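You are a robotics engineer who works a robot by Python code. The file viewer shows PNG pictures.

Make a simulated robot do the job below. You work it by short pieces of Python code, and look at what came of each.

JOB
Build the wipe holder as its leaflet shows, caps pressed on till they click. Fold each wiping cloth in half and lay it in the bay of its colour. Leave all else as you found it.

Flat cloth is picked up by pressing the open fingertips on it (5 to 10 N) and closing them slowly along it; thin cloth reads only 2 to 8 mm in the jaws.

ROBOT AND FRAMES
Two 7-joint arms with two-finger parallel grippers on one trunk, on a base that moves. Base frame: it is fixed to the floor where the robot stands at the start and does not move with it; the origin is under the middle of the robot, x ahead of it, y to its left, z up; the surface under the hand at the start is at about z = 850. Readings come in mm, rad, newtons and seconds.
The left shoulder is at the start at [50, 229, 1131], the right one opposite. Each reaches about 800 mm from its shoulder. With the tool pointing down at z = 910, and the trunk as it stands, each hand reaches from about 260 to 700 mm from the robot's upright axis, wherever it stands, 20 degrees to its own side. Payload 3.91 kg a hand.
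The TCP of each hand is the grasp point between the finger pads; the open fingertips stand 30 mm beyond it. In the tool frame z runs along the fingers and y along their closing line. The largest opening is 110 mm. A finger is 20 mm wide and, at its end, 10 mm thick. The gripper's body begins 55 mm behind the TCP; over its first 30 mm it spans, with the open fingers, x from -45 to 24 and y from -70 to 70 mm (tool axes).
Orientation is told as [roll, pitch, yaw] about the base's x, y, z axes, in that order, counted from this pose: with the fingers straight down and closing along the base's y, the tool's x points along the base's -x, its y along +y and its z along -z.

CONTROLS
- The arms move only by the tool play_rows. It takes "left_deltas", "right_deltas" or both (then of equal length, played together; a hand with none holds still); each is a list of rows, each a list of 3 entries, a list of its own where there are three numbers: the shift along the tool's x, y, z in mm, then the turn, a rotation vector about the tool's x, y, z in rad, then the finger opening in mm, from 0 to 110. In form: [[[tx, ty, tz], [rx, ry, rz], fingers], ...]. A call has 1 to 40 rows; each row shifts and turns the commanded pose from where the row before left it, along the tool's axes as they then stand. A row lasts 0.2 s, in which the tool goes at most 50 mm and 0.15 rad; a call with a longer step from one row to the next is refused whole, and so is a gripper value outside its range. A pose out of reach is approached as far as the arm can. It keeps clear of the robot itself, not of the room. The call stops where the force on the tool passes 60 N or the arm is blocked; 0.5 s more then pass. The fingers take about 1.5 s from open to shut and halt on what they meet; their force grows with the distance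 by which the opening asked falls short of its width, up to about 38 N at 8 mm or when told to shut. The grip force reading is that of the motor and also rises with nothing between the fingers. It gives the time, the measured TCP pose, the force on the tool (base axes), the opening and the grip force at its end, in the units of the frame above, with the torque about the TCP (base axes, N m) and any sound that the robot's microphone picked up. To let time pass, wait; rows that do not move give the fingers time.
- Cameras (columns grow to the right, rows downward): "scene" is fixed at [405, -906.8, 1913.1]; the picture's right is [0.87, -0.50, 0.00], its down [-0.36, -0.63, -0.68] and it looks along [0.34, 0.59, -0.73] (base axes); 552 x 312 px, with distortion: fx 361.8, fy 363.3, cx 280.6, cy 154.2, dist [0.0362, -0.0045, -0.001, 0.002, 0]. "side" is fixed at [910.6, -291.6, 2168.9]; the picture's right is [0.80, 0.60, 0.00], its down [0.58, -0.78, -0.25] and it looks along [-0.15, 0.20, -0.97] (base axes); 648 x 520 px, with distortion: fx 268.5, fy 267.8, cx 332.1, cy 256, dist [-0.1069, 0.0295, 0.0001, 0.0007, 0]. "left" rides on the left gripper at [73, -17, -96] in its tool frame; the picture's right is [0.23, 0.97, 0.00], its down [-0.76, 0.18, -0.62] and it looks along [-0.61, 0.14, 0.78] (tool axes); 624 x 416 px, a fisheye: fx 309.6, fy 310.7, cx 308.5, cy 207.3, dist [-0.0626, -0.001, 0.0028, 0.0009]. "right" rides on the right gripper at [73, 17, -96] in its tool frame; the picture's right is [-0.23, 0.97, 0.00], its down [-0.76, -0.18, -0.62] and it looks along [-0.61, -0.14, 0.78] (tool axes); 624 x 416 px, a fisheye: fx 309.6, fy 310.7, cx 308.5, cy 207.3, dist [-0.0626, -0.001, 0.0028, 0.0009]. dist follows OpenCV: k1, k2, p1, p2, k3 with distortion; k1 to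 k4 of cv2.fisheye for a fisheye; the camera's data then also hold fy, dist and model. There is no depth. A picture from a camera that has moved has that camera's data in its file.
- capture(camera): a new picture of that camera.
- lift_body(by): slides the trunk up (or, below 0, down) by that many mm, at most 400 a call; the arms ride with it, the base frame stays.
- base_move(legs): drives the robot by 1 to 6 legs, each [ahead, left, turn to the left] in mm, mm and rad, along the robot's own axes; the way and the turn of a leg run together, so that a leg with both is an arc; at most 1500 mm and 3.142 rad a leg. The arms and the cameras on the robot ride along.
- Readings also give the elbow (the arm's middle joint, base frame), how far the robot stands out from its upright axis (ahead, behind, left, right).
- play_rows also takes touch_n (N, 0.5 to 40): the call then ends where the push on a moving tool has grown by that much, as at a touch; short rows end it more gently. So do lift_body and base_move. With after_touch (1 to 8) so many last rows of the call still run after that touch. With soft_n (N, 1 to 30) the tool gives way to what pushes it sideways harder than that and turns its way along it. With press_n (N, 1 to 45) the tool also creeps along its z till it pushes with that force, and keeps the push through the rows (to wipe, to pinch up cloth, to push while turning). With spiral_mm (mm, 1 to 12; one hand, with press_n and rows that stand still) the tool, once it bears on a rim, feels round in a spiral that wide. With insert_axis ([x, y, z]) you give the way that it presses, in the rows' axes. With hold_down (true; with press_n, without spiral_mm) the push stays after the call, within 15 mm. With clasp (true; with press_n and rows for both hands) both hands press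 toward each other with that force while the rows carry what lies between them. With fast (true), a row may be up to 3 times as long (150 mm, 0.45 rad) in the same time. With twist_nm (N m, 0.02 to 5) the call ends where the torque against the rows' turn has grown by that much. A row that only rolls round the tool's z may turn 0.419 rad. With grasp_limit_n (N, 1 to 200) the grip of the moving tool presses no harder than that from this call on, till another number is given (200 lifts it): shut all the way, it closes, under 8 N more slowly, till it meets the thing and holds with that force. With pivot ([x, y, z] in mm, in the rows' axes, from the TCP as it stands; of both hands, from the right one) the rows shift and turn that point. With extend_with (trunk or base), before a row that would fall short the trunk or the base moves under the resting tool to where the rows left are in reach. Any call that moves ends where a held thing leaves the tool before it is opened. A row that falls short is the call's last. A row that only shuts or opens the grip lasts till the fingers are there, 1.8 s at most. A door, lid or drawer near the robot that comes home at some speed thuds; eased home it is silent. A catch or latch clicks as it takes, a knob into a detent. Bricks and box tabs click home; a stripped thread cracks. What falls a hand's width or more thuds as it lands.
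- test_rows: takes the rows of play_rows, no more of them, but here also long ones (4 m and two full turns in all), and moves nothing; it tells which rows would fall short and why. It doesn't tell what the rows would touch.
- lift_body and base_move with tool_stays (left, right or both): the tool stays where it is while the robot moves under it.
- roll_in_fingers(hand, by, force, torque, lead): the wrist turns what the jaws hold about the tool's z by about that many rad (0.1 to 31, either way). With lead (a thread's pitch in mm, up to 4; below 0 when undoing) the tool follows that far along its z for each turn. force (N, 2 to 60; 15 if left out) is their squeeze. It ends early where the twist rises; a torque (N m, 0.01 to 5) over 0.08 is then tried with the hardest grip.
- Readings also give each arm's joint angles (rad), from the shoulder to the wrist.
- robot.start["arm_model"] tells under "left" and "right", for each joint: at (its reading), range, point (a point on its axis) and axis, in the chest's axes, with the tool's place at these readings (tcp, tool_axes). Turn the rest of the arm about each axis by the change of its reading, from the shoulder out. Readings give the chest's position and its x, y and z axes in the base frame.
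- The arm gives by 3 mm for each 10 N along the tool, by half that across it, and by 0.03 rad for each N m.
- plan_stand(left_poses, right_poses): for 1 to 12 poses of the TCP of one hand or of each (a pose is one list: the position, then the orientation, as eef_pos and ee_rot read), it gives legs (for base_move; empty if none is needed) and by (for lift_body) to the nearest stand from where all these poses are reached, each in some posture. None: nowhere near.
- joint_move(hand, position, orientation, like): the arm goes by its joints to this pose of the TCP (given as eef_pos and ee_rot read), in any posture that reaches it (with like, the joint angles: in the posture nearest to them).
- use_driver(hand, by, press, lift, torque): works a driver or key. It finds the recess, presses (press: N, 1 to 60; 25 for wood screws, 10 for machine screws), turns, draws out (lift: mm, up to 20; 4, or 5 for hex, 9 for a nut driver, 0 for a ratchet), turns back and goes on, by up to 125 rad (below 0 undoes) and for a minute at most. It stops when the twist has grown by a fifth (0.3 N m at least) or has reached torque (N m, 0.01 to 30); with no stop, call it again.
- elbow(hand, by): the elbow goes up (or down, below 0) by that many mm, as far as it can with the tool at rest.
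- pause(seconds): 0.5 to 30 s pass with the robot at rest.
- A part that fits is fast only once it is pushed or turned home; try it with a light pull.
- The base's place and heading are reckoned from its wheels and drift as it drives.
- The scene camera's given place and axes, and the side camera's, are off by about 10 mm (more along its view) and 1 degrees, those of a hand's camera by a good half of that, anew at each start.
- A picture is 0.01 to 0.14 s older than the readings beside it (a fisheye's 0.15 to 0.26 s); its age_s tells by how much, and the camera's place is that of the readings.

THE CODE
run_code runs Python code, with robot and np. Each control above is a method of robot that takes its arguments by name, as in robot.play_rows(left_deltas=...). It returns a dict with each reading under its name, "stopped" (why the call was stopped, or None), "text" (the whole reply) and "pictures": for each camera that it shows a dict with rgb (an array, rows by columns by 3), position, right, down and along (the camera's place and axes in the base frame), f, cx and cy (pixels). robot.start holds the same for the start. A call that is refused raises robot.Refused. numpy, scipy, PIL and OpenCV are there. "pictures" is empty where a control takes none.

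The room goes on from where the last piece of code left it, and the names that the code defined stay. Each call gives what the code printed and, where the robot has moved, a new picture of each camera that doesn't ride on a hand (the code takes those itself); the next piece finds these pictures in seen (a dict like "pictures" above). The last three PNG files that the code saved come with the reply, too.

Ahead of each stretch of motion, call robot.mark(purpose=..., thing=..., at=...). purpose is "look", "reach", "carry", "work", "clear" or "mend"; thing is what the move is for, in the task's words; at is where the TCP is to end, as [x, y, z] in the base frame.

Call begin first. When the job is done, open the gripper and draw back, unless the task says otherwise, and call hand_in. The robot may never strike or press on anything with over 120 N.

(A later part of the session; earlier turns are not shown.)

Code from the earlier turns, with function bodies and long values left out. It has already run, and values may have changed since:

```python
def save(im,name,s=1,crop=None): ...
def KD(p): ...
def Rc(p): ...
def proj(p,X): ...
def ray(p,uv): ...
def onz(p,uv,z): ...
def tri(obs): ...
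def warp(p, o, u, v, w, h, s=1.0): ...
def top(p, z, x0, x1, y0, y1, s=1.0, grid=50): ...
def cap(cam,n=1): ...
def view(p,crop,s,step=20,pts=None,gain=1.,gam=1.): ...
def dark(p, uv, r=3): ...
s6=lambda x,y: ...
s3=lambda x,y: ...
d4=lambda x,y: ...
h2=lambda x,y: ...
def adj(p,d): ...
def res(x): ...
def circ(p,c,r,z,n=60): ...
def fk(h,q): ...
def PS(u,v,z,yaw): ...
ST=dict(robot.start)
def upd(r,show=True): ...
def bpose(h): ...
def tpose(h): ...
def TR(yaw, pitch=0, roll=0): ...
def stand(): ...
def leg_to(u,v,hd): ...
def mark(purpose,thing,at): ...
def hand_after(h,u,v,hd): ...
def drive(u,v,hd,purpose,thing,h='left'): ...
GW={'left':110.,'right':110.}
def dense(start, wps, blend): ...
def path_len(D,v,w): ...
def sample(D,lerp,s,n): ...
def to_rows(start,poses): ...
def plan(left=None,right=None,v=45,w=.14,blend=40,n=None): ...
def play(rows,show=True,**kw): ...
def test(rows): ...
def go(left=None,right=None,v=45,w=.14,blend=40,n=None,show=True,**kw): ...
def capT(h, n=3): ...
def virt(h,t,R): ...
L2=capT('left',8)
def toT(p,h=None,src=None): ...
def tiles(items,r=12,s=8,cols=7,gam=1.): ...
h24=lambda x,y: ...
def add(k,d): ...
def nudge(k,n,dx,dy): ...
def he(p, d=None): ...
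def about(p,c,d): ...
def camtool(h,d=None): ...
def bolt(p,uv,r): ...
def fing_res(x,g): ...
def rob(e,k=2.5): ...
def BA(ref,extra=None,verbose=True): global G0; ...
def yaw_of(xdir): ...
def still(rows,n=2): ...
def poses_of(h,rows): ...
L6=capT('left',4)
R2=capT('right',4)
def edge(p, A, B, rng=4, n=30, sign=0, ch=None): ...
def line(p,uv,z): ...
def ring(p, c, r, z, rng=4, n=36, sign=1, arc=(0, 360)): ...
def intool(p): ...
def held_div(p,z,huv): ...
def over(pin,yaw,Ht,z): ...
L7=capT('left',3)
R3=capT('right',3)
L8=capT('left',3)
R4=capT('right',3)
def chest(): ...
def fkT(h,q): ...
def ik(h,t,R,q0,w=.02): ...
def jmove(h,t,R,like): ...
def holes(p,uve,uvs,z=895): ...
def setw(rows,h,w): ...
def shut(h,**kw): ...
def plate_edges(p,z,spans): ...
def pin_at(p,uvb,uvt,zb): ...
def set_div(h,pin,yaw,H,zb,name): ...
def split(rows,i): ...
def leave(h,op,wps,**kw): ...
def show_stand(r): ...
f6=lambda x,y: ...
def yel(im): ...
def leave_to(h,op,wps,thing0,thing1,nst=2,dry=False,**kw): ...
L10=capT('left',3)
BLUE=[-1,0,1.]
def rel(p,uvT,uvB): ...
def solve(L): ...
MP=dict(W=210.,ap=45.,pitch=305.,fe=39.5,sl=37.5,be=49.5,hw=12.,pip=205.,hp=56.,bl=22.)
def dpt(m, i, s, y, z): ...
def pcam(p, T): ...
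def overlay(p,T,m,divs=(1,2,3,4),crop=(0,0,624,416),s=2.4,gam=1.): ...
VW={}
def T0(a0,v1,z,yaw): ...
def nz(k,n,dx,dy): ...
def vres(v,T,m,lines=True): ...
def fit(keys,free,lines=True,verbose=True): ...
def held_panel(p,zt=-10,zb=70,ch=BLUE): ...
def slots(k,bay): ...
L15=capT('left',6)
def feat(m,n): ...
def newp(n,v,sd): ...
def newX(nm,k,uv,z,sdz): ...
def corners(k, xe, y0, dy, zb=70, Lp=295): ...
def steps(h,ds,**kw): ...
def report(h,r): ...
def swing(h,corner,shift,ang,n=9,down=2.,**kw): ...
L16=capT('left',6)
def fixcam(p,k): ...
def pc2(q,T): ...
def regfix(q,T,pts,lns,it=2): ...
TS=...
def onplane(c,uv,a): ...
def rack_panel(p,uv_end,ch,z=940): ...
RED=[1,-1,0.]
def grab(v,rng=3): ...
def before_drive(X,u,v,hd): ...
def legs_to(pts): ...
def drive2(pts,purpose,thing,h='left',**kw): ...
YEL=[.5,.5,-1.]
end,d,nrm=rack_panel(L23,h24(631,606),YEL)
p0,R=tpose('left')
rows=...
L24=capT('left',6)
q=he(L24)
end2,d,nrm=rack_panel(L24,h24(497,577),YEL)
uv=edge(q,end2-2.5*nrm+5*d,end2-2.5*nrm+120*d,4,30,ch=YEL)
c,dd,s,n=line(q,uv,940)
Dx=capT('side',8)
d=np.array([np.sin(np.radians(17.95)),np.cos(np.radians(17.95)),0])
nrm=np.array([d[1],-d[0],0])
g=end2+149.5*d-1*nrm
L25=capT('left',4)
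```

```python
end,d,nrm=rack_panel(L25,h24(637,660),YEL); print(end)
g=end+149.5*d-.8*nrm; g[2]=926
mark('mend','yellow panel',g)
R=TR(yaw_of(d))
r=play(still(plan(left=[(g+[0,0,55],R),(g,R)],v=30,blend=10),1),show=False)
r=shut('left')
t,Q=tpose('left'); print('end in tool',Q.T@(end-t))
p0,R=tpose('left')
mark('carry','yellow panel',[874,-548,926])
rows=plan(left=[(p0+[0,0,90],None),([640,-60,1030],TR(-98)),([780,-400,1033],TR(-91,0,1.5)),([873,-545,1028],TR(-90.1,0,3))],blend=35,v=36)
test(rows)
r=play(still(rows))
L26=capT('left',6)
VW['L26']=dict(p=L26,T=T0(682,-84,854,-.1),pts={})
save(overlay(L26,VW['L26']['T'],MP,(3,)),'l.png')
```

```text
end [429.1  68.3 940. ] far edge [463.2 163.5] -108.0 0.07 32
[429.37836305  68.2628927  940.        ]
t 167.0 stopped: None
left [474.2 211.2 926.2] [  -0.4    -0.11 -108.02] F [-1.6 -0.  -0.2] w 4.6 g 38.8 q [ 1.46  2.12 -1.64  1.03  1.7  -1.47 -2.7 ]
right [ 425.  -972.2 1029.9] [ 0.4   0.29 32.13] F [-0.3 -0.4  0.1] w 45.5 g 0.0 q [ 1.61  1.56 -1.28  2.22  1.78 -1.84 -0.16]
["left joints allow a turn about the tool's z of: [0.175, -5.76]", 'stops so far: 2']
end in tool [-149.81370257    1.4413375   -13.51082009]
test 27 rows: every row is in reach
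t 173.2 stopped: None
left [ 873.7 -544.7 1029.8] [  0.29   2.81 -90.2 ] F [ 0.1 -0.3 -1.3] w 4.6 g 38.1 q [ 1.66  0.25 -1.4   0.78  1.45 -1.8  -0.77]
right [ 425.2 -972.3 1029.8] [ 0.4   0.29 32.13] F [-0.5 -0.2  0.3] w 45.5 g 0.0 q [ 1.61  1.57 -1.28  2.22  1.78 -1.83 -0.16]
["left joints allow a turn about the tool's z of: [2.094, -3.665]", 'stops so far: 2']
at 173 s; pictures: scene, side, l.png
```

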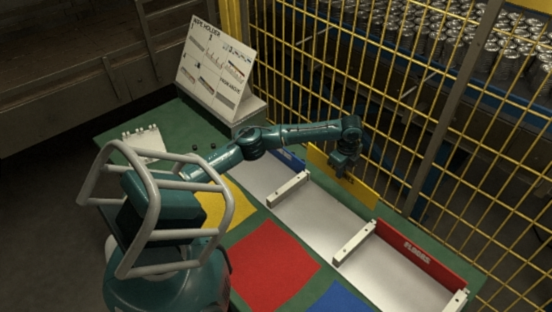

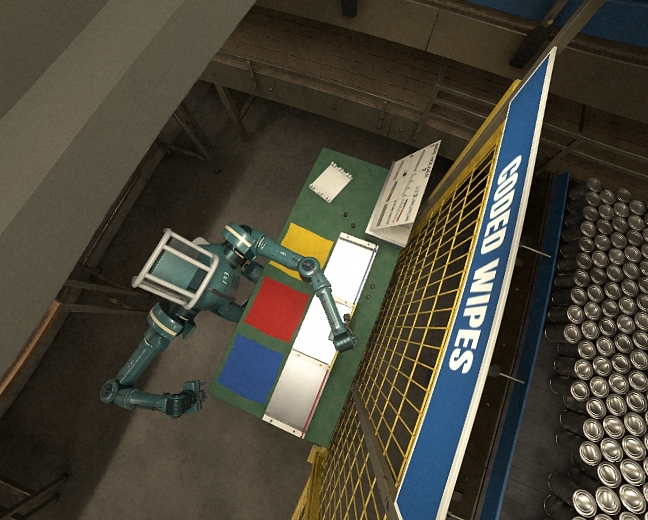

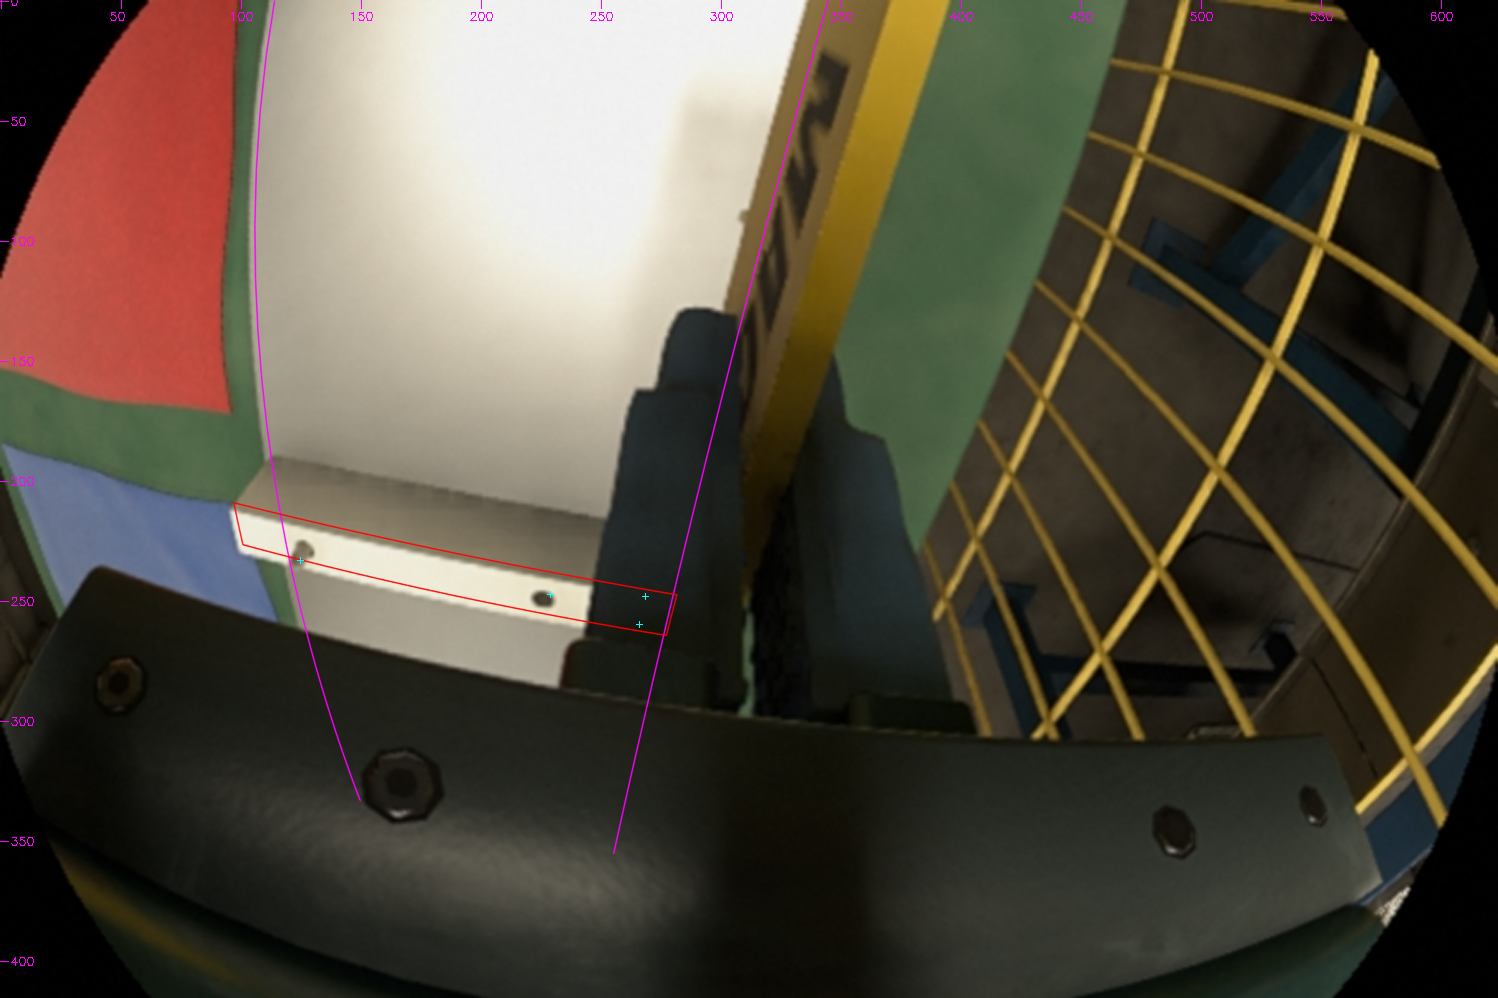

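```python
VW['L22']['pts']['he:2']=np.array(VW['L22']['pts']['he:2'])+[.6,-.3]; VW['L22']['pts']['sR:2']=np.array(VW['L22']['pts']['sR:2'])+[-1,0]
VW['L26']['pts']={'hs:3':dark(L26,h24(543,599),5),'he:3':h24(304,549)}
VW['L26']['ln']=['front:-395:-590','F:3','L:3:-35:-8','L:3:10:125','R:3:15:125','tfar:-400:-700']
VW['L26']['ed']={}; fit(['L26'],[],False,False)
for rng in(4,2):
    grab(VW['L26'],rng); fit(['L22','L26'],['da2','db2','ps2','da3','db3','ps3'],True,rng==2)
hp=held_panel(L26,-14,69.5,YEL)
cl,cr=corners('L26',-147.6,.55,np.radians(.08),69.5)
print('left corner',cl.round(2),'slot',dpt(MP,2,110+MP['sl'],-4,45).round(2)); print('right corner',cr.round(2),'slot',dpt(MP,3,110+MP['sl'],4,45).round(2))
Sx=capT('scene',10); qS=fixcam(Sx,'S'); c=pc2(qS,TS)
pts=proj(c,[cl,cr,cl+[0,-4.2,84],cr+[0,-4.2,84]])
save(view(qS,(290,130,400,240),10,10,pts,gam=.8),'a.png')
```

```text
cost 40.5 {'da2': (-0.41, 0.233), 'db2': (-0.54, 0.266), 'ps2': (-0.003, 0.002), 'da3': (-0.23, 0.266), 'db3': (-0.16, 0.562), 'ps3': (-0.003, 0.003)}
L22 [692.8 -92.1 852.1] [-0.3   0.23 -1.19] {'hs:2': [0.1, -0.0], 'he:2': [0.7, -0.8], 'T:2': [-0.4, 0.6], 'sR:2': [-0.4, 0.1], 'pip:2': [0.3, -0.1], 'hs:3': [0.4, -0.4], 'back:-345:-590': (-0.08, 0.16), 'front:-60:-270': (0.07, 0.06), 'front:-345:-385': (0.01, 0.78), 'front:-480:-570': (-0.08, 0.08), 'F:2': (0.15, 0.04), 'R:2:-30:135': (-0.02, 0.22), 'L:2:-35:-10': (0.04, 0.22), 'L:3:70:140': (-0.24, 0.23), 'R:3:70:135': (0.31, 0.22), 'E:3': (0.11, 0.08)}
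L26 [680.5 -86.3 854.5] [-0.11 -0.04 -0.19] {'hs:3': [0.2, 0.2], 'he:3': [-0.1, -0.3], 'front:-395:-590': (0.07, 0.21), 'F:3': (0.06, 0.05), 'L:3:-35:-8': (-0.05, 0.05), 'L:3:10:125': (-0.11, 0.07), 'R:3:15:125': (0.14, 0.13), 'tfar:-400:-700': (-0.04, 0.43)}
far top [39.04  2.36] 0.29 0.04 24
near top [38.44 -2.57] 0.11 0.02 24
near bottom [24.32 -2.13] 0.14 0.03 26
left corner [ 196.26 -306.18  111.56] slot [ 192.02 -313.28   45.  ]
right corner [ 196.04 -602.87   96.37] slot [ 192.23 -613.29   45.  ]
at 173 s; pictures: a.png
```

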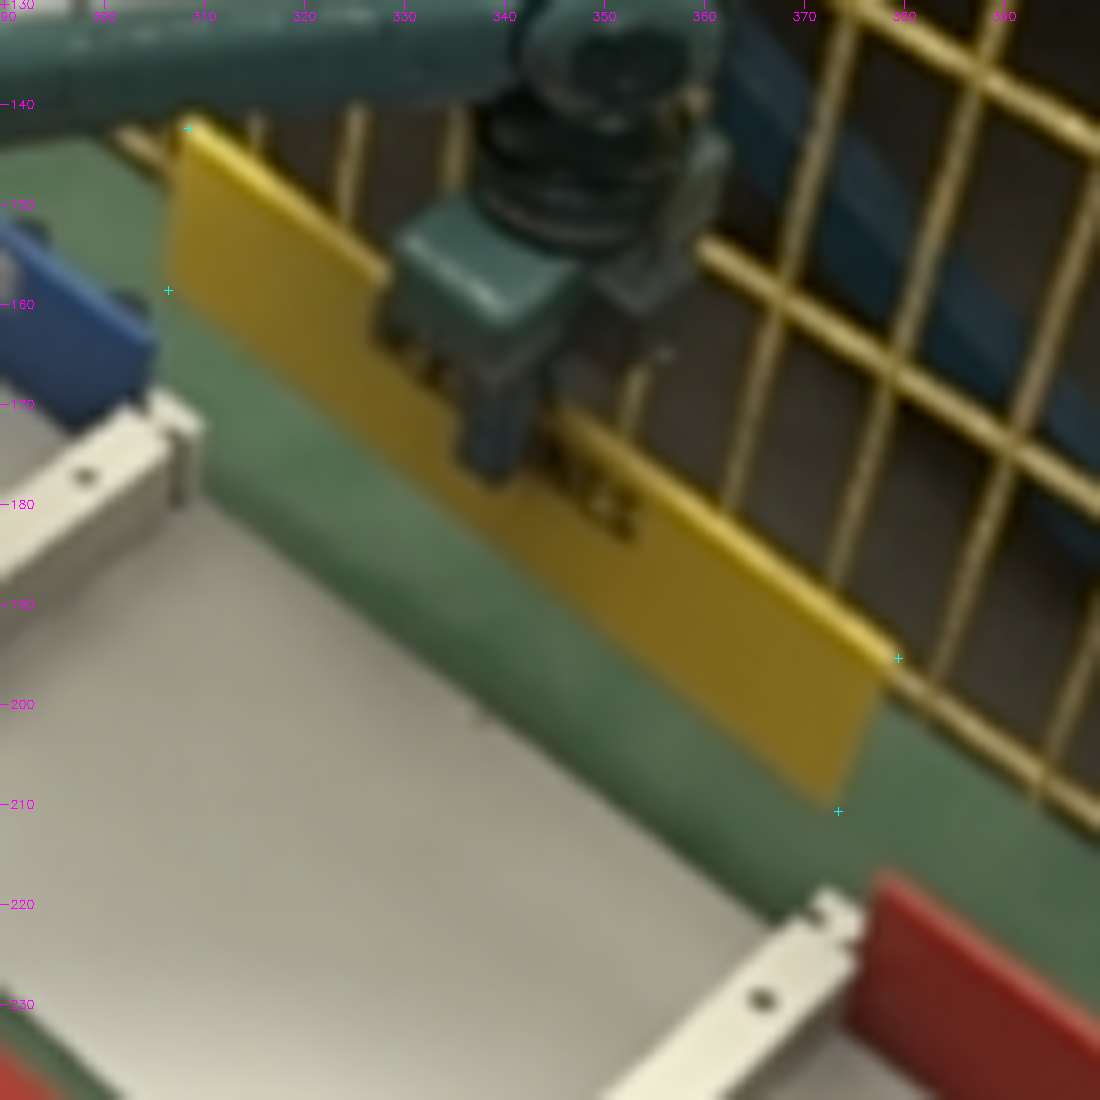

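```python
TS=regfix(qS,TS,['hs:2','hs:3'],['L:2:20:130','R:2:20:130','L:3:-30:130','R:3:-30:130','L:4:40:130','front:-345:-580','back:-345:-580','F:3','E:2','E:3'])
c=pc2(qS,TS)
for nm,A,B,a,ch in(('bottom',cl+[-2.5,-15,-3],cr+[-2.5,15,0],193.7,[1,0,-1]),('top far',cl+[2.5,-10,82],cl+[2.5,-70,79],198.7,YEL),('top far R',cr+[2.5,90,87],cr+[2.5,10,83],198.7,YEL),('left end',cl+[-2.5,0,8],cl+[-2.5,-3,65],193.7,[1,0,-1]),('right end',cr+[2.5,0,8],cr+[2.5,-3,65],198.7,[1,0,-1]),
   ('red left end',[189.7,-623,55],[189.7,-623,78],189.7,RED),('blue right end',[194.7,-303,55],[194.7,-303,78],194.7,BLUE),('red top',[194.7,-640,84],[194.7,-800,84],194.7,RED)):
    uv=edge(c,np.array(A,float),np.array(B,float),2.5,8,ch=ch); print(nm,onplane(c,uv,a)[:,1:].round(1).tolist())
```

```text
reg [686.2 -70.2 845.8] [-0.58 -0.1   0.05] 15.0
bottom [[-323.6, 114.1], [-361.2, 111.7], [-398.9, 109.2], [-436.7, 106.8], [-474.6, 105.0], [-512.3, 102.0], [-550.1, 99.6], [-588.1, 97.3]]
top far [[-318.9, 199.6], [-327.4, 199.2], [-336.2, 199.3], [-344.7, 198.8], [-353.0, 197.8], [-361.3, 196.9], [-369.6, 195.9], [-378.3, 196.0]]
top far R [[-513.7, 186.2], [-525.1, 185.6], [-536.6, 185.5], [-548.0, 185.0], [-559.1, 183.4], [-570.5, 182.8], [-582.0, 182.2], [-593.4, 181.6]]
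left end [[-307.2, 120.2], [-306.7, 127.8], [-306.6, 135.6], [-307.0, 143.8], [-307.5, 151.9], [-307.0, 159.5], [-306.5, 167.2], [-307.9, 175.8]]
right end [[-602.5, 104.0], [-602.6, 112.0], [-603.3, 120.3], [-603.8, 128.5], [-604.5, 136.7], [-604.9, 144.9], [-605.7, 153.1], [-606.1, 161.3]]
red left end [[-627.0, 57.3], [-627.0, 60.6], [-626.6, 63.7], [-626.6, 66.9], [-626.6, 70.2], [-626.6, 73.5], [-626.6, 76.8], [-626.3, 79.8]]
blue right end [[-300.0, 52.8], [-300.5, 56.5], [-301.0, 60.1], [-301.0, 63.4], [-302.0, 67.4], [-302.5, 71.1], [-303.0, 74.7], [-303.5, 78.3]]
red top [[-641.0, 89.5], [-663.7, 89.4], [-686.5, 89.4], [-709.2, 88.8], [-732.0, 89.2], [-754.8, 88.7], [-777.6, 89.1], [-800.3, 89.1]]
at 173 s; pictures: none, as the robot has not moved
```

```python
mark('work','yellow panel into its slots',[870,-552,926])
r=steps('left',[[-2.5,-4.3,-4],[-1.5,-2.6,-8],[0,0,-14],[0,0,-10],[0,0,-5],[0,0,0],[0,0,0]])
L27=capT('left',6)
VW['L27']=dict(p=L27,T=VW['L26']['T'].copy(),ln=['front:-410:-590','F:3','L:3:-35:-8','L:3:10:115','tfar:-420:-700'])
VW['L27']['pts']={'hs:3':dark(L27,proj(pcam(L27,VW['L26']['T']),feat(MP,'hs:3'))[0],4)}
for rng in(3,2): grab(VW['L27'],rng); fit(['L27'],[],True,rng==2)
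hp=held_panel(L27,-13,70,YEL)
cl,cr=corners('L27',-147.6,.4,np.radians(.1),70)
print('left corner',cl.round(2),'slot',dpt(MP,2,110+MP['sl'],-4,45).round(2)); print('right corner',cr.round(2),'slot',dpt(MP,3,110+MP['sl'],4,45).round(2))
save(overlay(L27,VW['L27']['T'],MP,(3,),(60,190,300,320),6),'l.png')
```

```text
None [ 869.7 -552.2  988.6] [  0.29   2.81 -90.2 ] F [ 0.1 -0.3 -1.1] T [0.03 0.01 0.  ] 4.6 []
cost 6.2 {}
L27 [680.  -86.6 853.9] [-0.16 -0.09 -0.16] {'hs:3': [0.0, -0.0], 'front:-410:-590': (0.07, 0.23), 'F:3': (0.05, 0.09), 'L:3:-35:-8': (-0.01, 0.08), 'L:3:10:115': (-0.09, 0.08), 'tfar:-420:-700': (-0.02, 0.58)}
far top [39.    2.61] 0.22 0.03 25
near top [37.49 -2.4 ] 0.11 0.03 26
near bottom [23.48 -2.11] 0.17 0.04 30
left corner [ 192.44 -313.64   69.69] slot [ 192.02 -313.28   45.  ]
right corner [ 191.89 -610.33   54.48] slot [ 192.23 -613.29   45.  ]
at 175 s; pictures: scene, side, l.png
```

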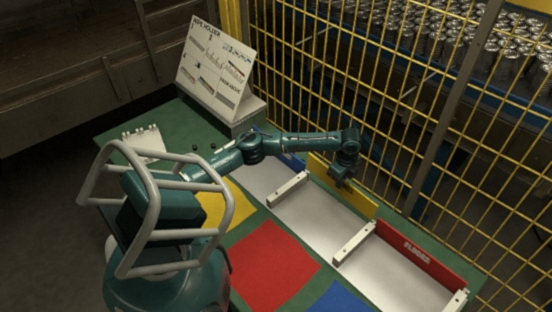

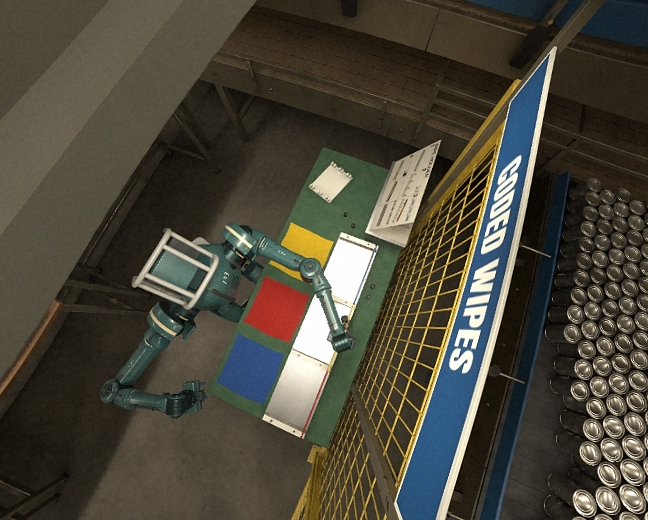

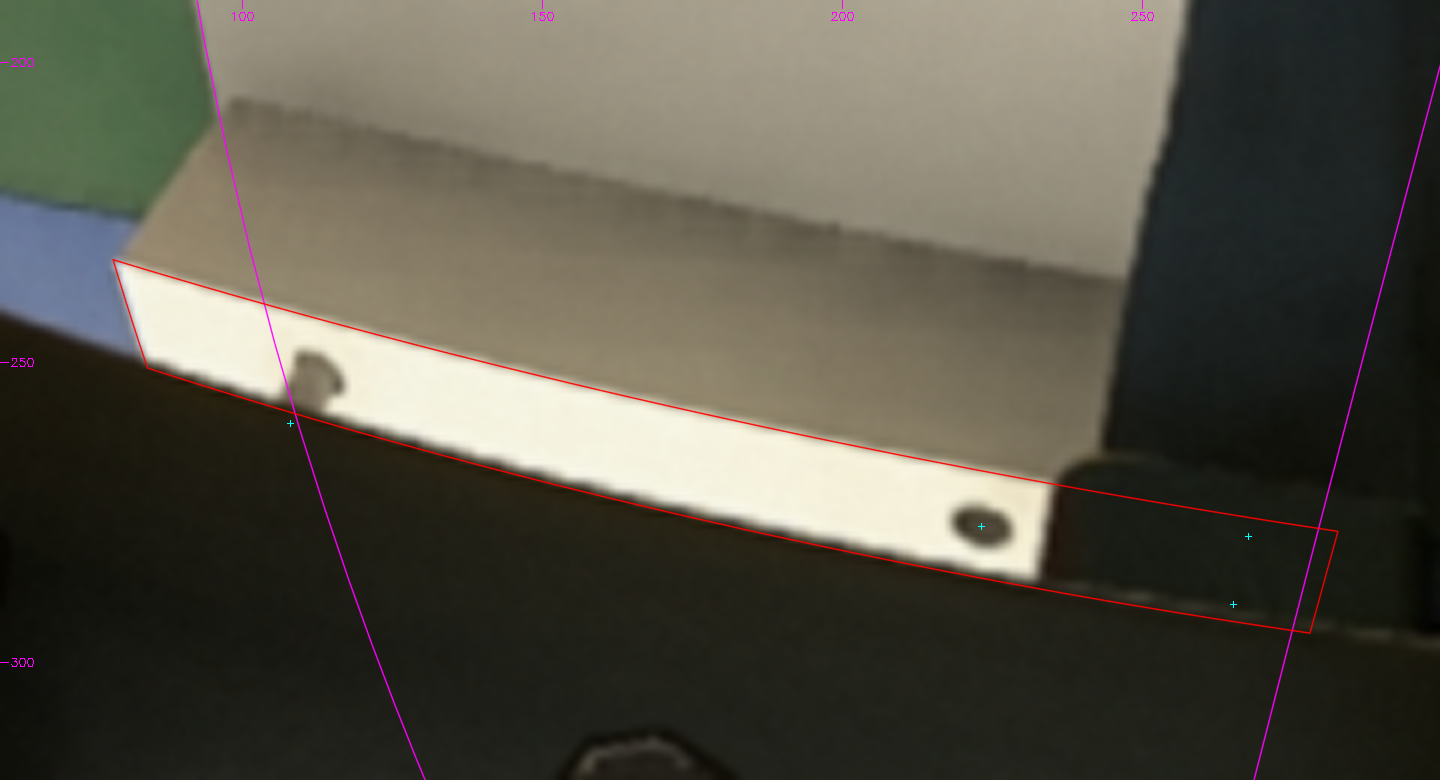

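```python
r=steps('left',[[.1,0,-4],[0,0,-3]]+[[0,0,-1.5]]*6+[[0,0,0]],touch_n=3)
if not r['stopped']:
    r=steps('left',[[0,-1,0]]*5+[[0,0,0]],touch_n=1.6)
    r=swing('left',np.array([-147.6,0,70]),[0,-.3,0],-3.0,n=9,down=3.,touch_n=3)
    if not r['stopped']:
        r=steps('left',[[0,0,-1.5]]*2+[[0,.2,-3]]*2+[[0,.1,-5]]*4+[[0,0,-2.5]]*6,touch_n=4)
```

```text
None [ 869.6 -551.2  972.3] [  0.29   2.81 -90.08] F [ 0.2  0.1 -1.1] T [-0.02  0.04  0.  ] 4.6 []
None [ 870.2 -556.2  972.6] [  0.29   2.81 -90.08] F [ 0.1 -0.  -1.2] T [ 0.04  0.03 -0.01] 4.6 []
None [ 870.5 -553.5  961.5] [  0.11  -0.11 -90.2 ] F [ 0.   0.9 -0.6] T [ 0.04  0.02 -0.02] 4.6 []
stopped in row 13 (left hand): the force on the tool changed by as much as was asked; the commanded pose now lies on the row's line, as far along as the tool got [ 870.5 -552.7  928.3] [  0.11  -0.8  -90.2 ] F [-0.   1.1  1.2] T [-0.32  0.03 -0.03] 4.6 []
at 184 s; pictures: scene, side
```

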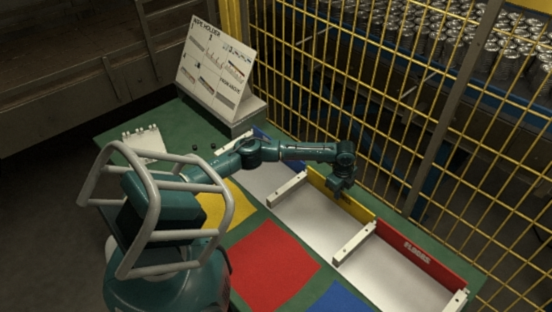

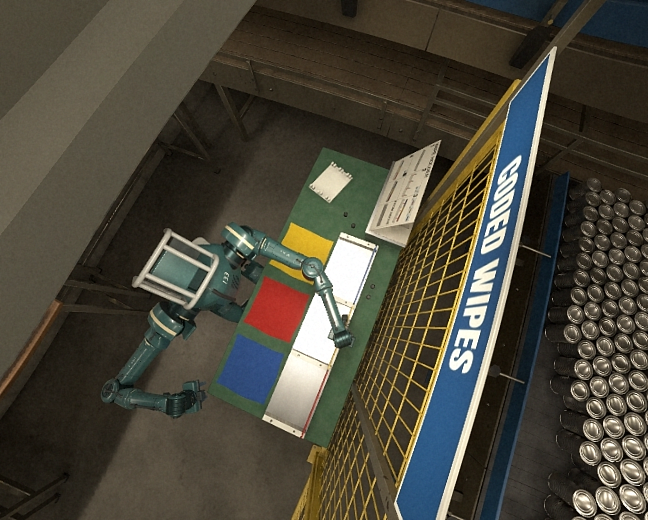

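```python
ims=[]
for Rp_,Lp_ in((R2,L6),(R3,L7),(R4,L8)):
    t,Q=Lp_['tool']; q=he(Rp_); off=np.array([1.,5.5,0])
    pts=proj(q,[t+off+Q@np.array(x) for x in([73,-17,-96],[58.1,-15.2,-79.5],[73,-17,-70],[73,-17,-55],[0,0,30])])
    m=pts[0].round().astype(int); x0=min(max(m[0]-70,0),624-140); ims.append(view(Rp_,(x0,m[1]-70,x0+140,m[1]+60),3.6,20,pts,gam=.6))
save(np.hstack(ims),'a.png')
q=he(L10)
for z in(866,868,870): 
    c0=onz(q,[h2(730,39)],z)[0]; print(z,ring(q,c0[:2],7,z,2.5,sign=-1))
ims=[]
for p,uv in((L10,h2(880,120)),(L16,h24(910,368)),(L6,h24(1075,120)),(L2,h2(157,36))):
    m=np.round(uv).astype(int); ims.append(view(p,(m[0]-25,max(m[1]-25,0),m[0]+25,max(m[1]-25,0)+50),7.5,10,gam=.55))
save(np.hstack(ims),'b.png')
```

```text
866 (array([664.35299656,  42.12156652]), np.float64(7.239146058442668), np.float64(0.0389781211590976))
868 (array([664.02748354,  42.30819609]), np.float64(7.181948290534454), np.float64(0.05128334134442403))
870 (array([663.68700972,  42.4830686 ]), np.float64(7.120181430737109), np.float64(0.062249467300396155))
at 184 s; pictures: a.png, b.png
```

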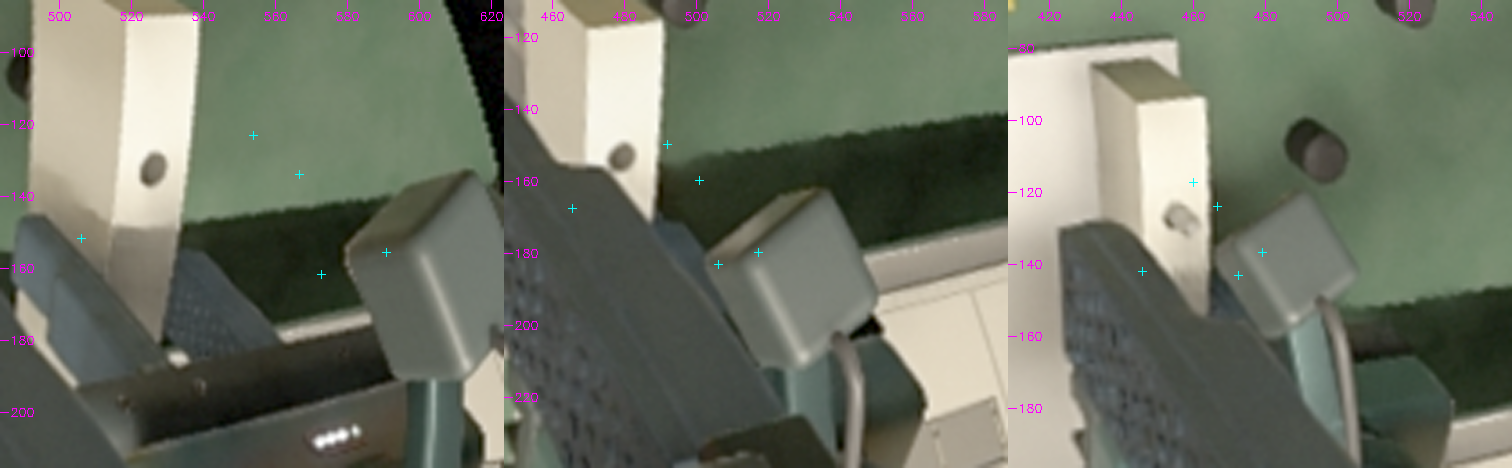

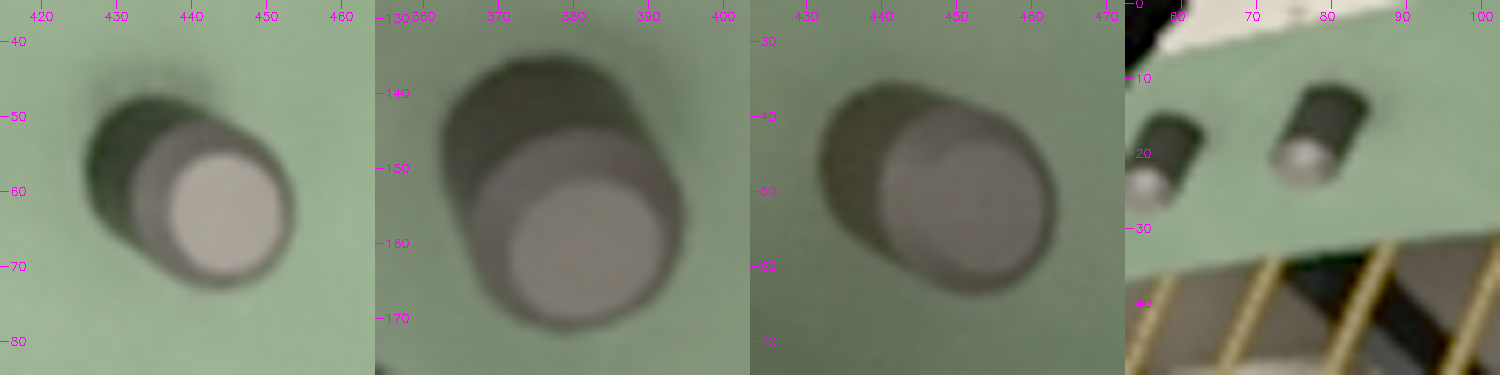

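```python
def cap_fit(p,uvt,zt0=870,zb=850,Rg=9.8):
    q=he(p); c0=onz(q,[uvt],zt0)[0]; ct,rt,e=ring(q,c0[:2],7.1,zt0,2.5,sign=-1)
    uvc=proj(q,np.r_[ct,zt0])[0]; dv_=ct-q['position'][:2]; a0=np.degrees(np.arctan2(-dv_[1],-dv_[0]))
    cb,rb,e2=ring(q,ct,Rg,zb,3,sign=1,arc=(a0-80,a0+80))
    zs=np.arange(860,885,.25); er=[np.linalg.norm(onz(q,[uvc],z)[0,:2]-cb) for z in zs]
    print('top',ct.round(2),round(rt,2),round(e,2),'base',cb.round(2),round(rb,2),round(e2,2),'z',zs[np.argmin(er)],round(min(er),2)); return ct,uvc
cap_fit(L10,(444.7,63)); cap_fit(L16,(381.7,160.6)); cap_fit(L6,(452.5,52)); cap_fit(L15,h24(892,365))
```

```text
top [725.66  -2.07] 7.01 0.07 base [725.81  -2.05] 10.29 0.08 z 869.75 0.1
top [ 926.48 -269.19] 6.95 0.08 base [ 926.44 -269.28] 10.12 0.07 z 870.0 0.1
top [662.24  39.52] 7.06 0.1 base [662.23  39.6 ] 10.16 0.02 z 869.75 0.05
top [ 926.54 -268.53] 6.91 0.08 base [ 926.58 -268.49] 10.01 0.04 z 870.0 0.05
at 184 s; pictures: none, as the robot has not moved
```

```python
p0,R=tpose('left')
r=leave_to('left',34,[(p0+[0,0,68],None),([905,-400,1000],TR(-35)),([924,-322,985],TR(0))],'yellow panel','cap',blend=30,w=.145)
L28=capT('left',4); save(view(L28,(0,0,624,416),2.4,50),'l.png')
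Sx=capT('scene',8); save(view(Sx,(240,120,490,312),6,20,gam=.8),'a.png')
```

```text
test 15 rows: every row is in reach
t 188.1 stopped: None
left [ 922.7 -322.3  988. ] [0.8  0.17 0.33] F [-0.5 -0.2 -0.1] w 33.6 g 0.0 q [ 1.57  0.66 -1.36  0.79  1.41 -1.73  0.4 ]
right [ 425.  -972.2 1029.9] [ 0.4   0.29 32.13] F [-0.4 -0.4  0. ] w 45.5 g 0.1 q [ 1.62  1.56 -1.28  2.22  1.78 -1.84 -0.16]
["left joints allow a turn about the tool's z of: [3.316, -2.618]", 'stops so far: 2']
at 188 s; pictures: scene, side, l.png, a.png
```

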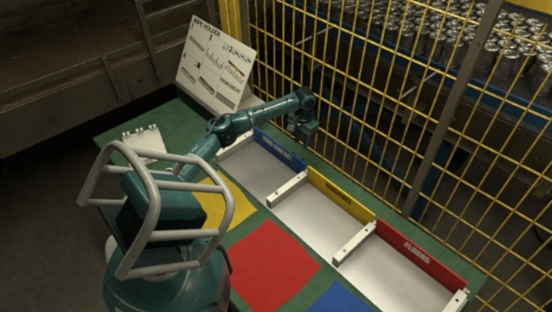

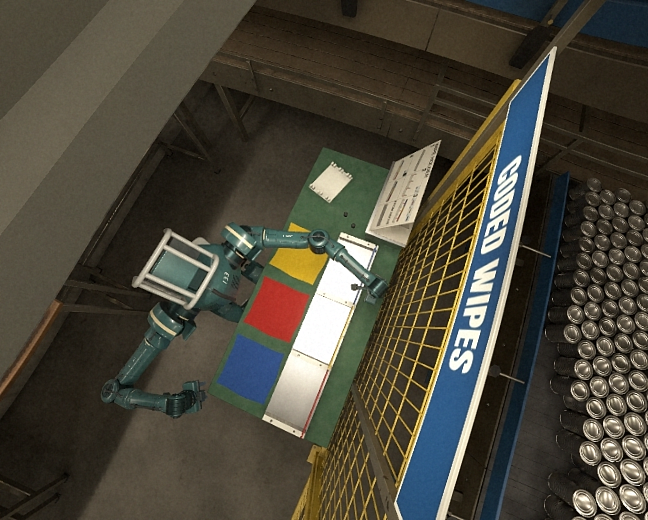

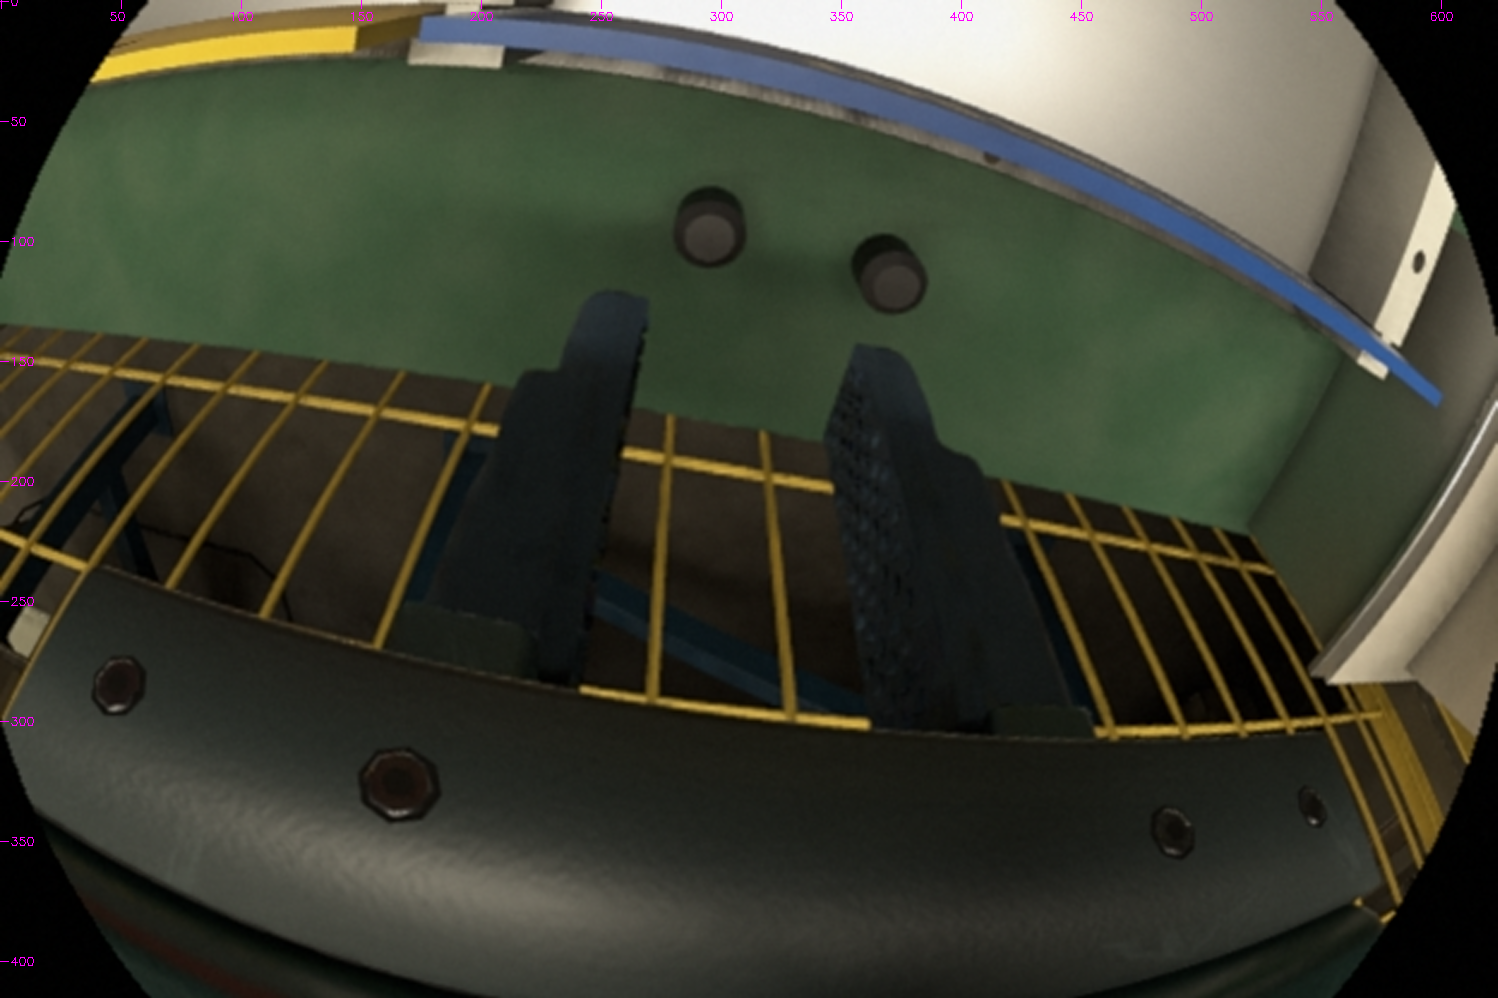

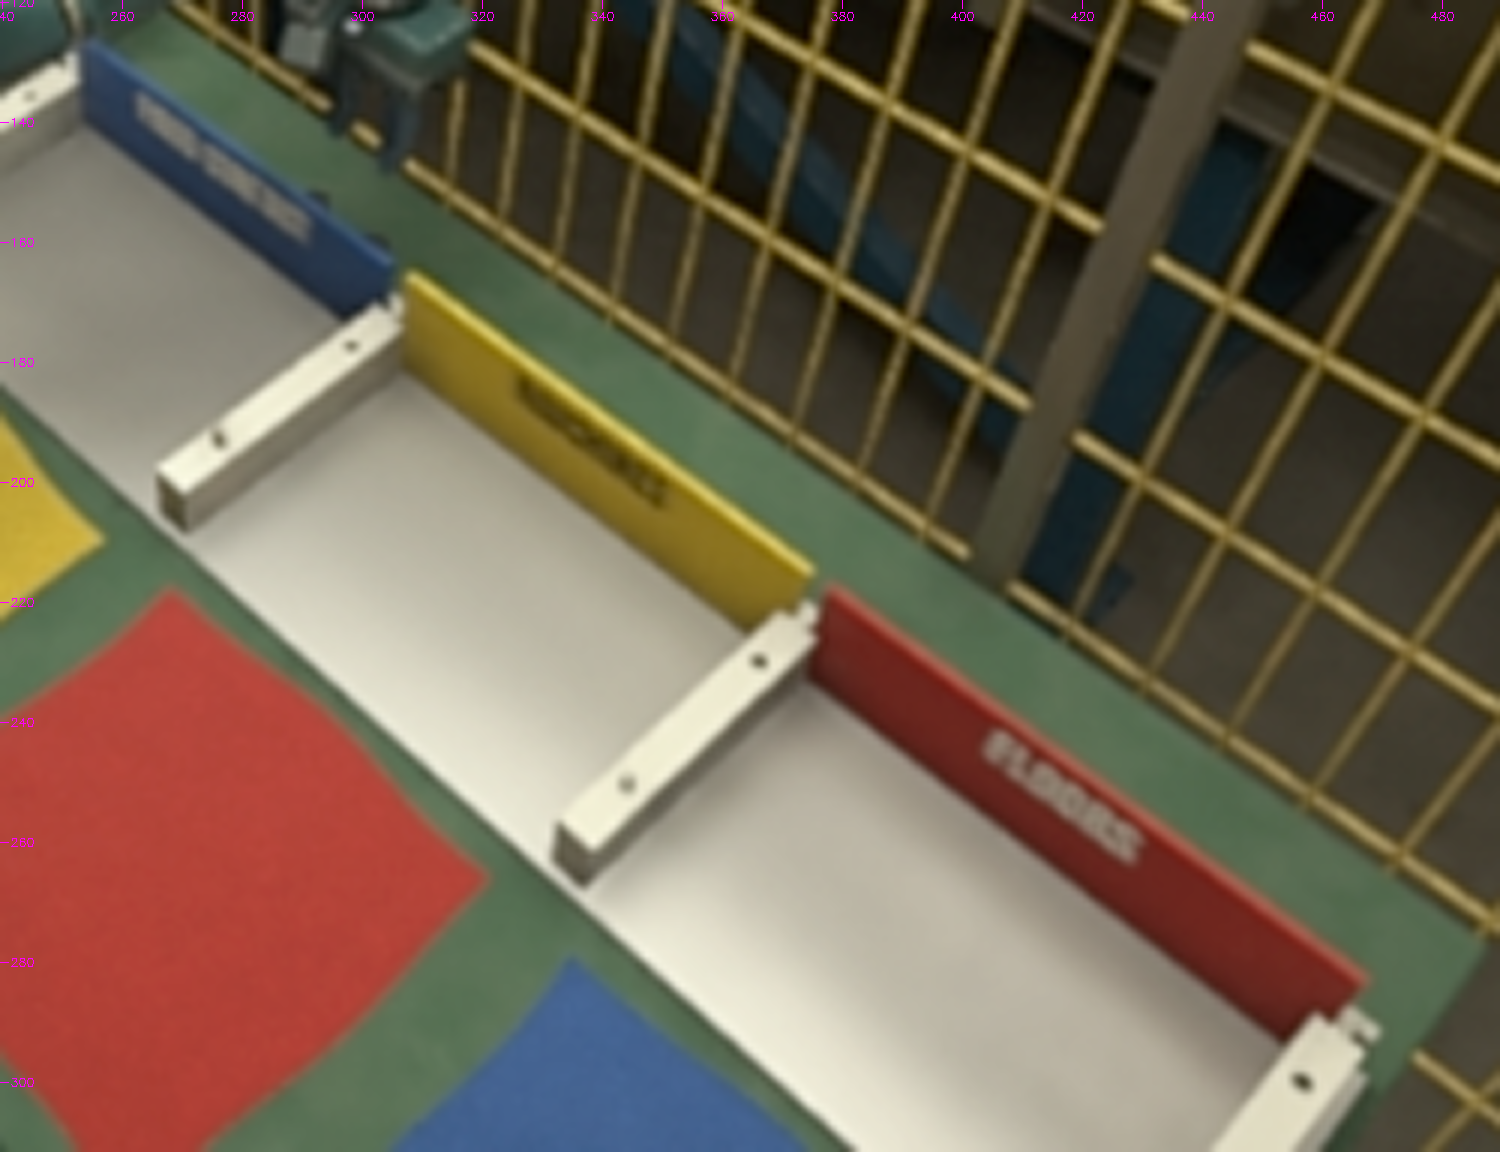

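```python
ct,_=cap_fit(L28,h24(708,237)); ct3,_=cap_fit(L28,h24(896,287)); print(np.linalg.norm(ct-ct3))
def pick_cap(xy,yaw=0,z=883,purpose='reach'):
    g=np.r_[xy,z]; R=TR(yaw); mark(purpose,'cap',g)
    r=play(still(plan(left=[(g+[0,0,45],R),(g+[0,0,12],R),(g,R)],v=26,blend=8),1),show=False); report('left',r)
    p=capT('left',3)
    r=shut('left',show=False); report('left',r); print('grip',ST['left_gripper_force'])
    return p,capT('left',4)
La,Lb=pick_cap(ct)
save(np.hstack([view(La,(230,90,390,250),4.6,20,gam=.55),view(Lb,(230,90,390,250),4.6,20,gam=.55)]),'l.png')
```

```text
top [ 930.46 -327.19] 6.96 0.06 base [ 930.5  -327.29] 10.24 0.04 z 870.0 0.11
top [ 931.71 -271.31] 6.86 0.08 base [ 931.93 -271.32] 10.22 0.07 z 869.75 0.17
55.89697078047857
None [ 931.1 -327.6  882.1] [ 0.11 -0.4  -0.07] F [-0.  -0.2  0.2] T [ 0.01 -0.    0.  ] 33.6 []
None [ 931.1 -327.5  882. ] [ 0.11 -0.4  -0.07] F [-0.2 -0.   0.1] T [ 0.   -0.03  0.  ] 19.3 []
grip 38.5
at 191 s; pictures: scene, side, l.png
```

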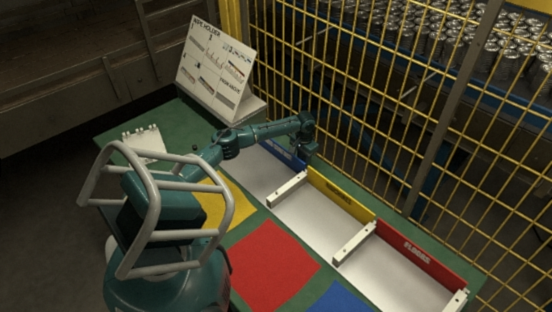

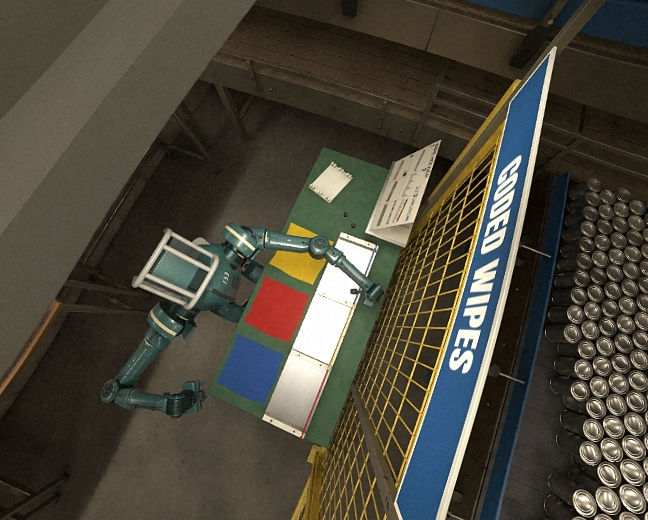

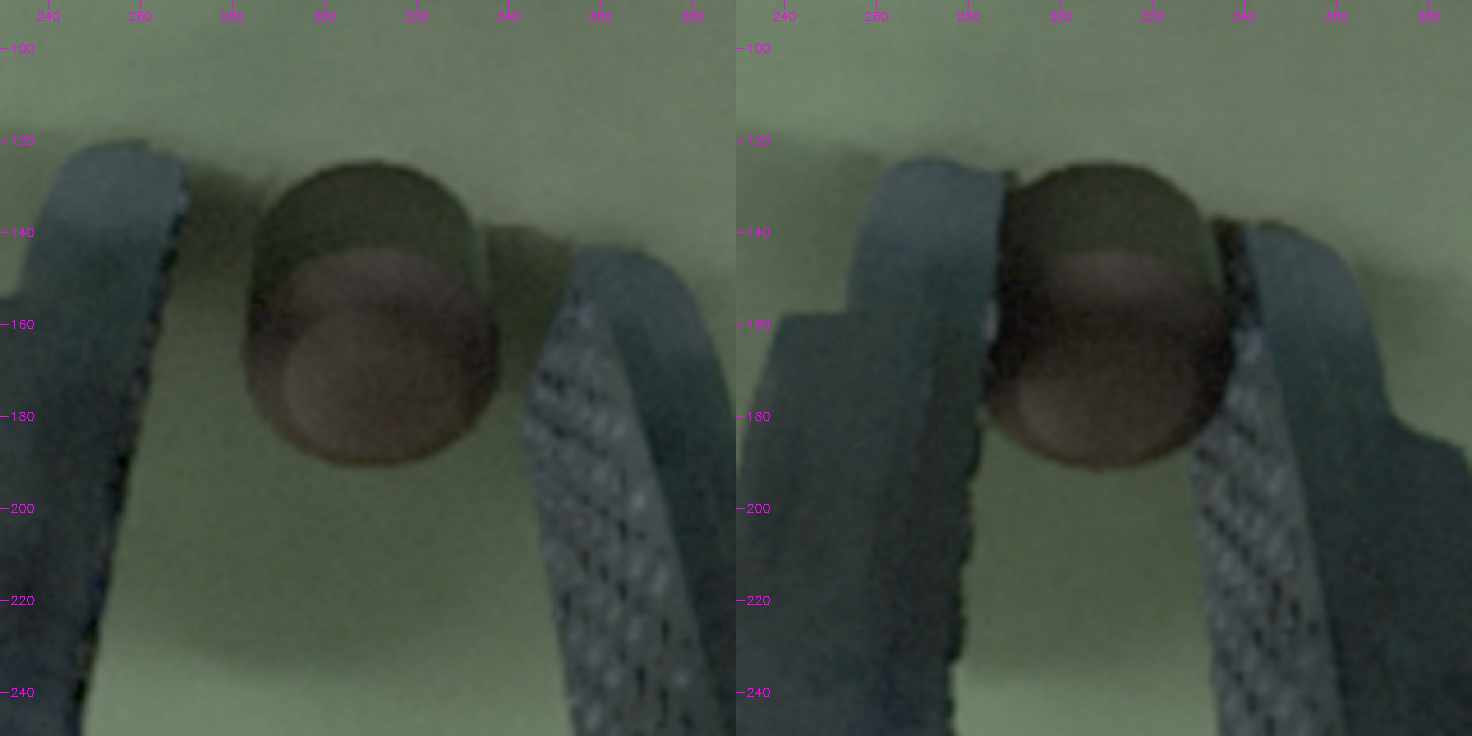

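```python
print(tpose('left'),tpose('right'),GW,stand())
print([k for k in ST.keys()])
```

```text
(array([ 931.13743604, -327.50133619,  882.        ]), array([[-0.99997471,  0.00124113,  0.00700243],
       [ 0.0012551 ,  0.99999723,  0.00199121],
       [-0.00699994,  0.00199995, -0.9999735 ]])) (array([ 424.99537366, -972.23636137, 1029.9       ]), array([[-0.84684863, -0.53177447, -0.00795686],
       [-0.53181049,  0.84685708,  0.00326896],
       [ 0.00499998,  0.00699986, -0.999963  ]])) {'left': 0, 'right': 46.0} (array([ 235.6, -530.4, 1131.2]), -16.18)
['stopped', 'text', 'time', 'left_eef_pos', 'left_ee_rot', 'left_contact_force', 'left_wrist_torque', 'left_width', 'left_gripper_force', 'left_joint angles', 'left_elbow', 'right_eef_pos', 'right_ee_rot', 'right_contact_force', 'right_wrist_torque', 'right_width', 'right_gripper_force', 'right_joint angles', 'right_elbow', 'trunk travel left (down, up)', 'robot x, y, heading', 'stands out', 'chest position', 'chest axes', 'pictures', 'arm_model', "left joints allow a turn about the tool's z of", 'left_mean force', 'right_mean force', 'stopped in row 15 (left hand)', "right joints allow a turn about the tool's z of", 'stopped in row 15 (right hand)', 'stops so far', 'stopped in leg 1', 'stopped in row 5 (right hand)', 'stopped in row 11 (left hand)', 'stopped in row 4 (left hand)', 'stopped in row 12 (left hand)', 'stopped in row 7 (left hand)', 'stopped in row 14 (left hand)', 'stopped in row 13 (left hand)']
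at 191 s; pictures: none, as the robot has not moved
```

```python
from PIL import Image
p=capT('left')
Image.fromarray(p['rgb']).resize((1248,832),Image.LANCZOS).save('a_left.png')
s=robot.capture(camera='scene')['pictures']['scene']
Image.fromarray(s['rgb']).resize((1380,780),Image.LANCZOS).save('a_scene.png')
d=robot.capture(camera='side')['pictures']['side']
Image.fromarray(d['rgb']).resize((1296,1040),Image.LANCZOS).save('a_side.png')
```

```text
at 191 s; pictures: a_left.png, a_scene.png, a_side.png
```

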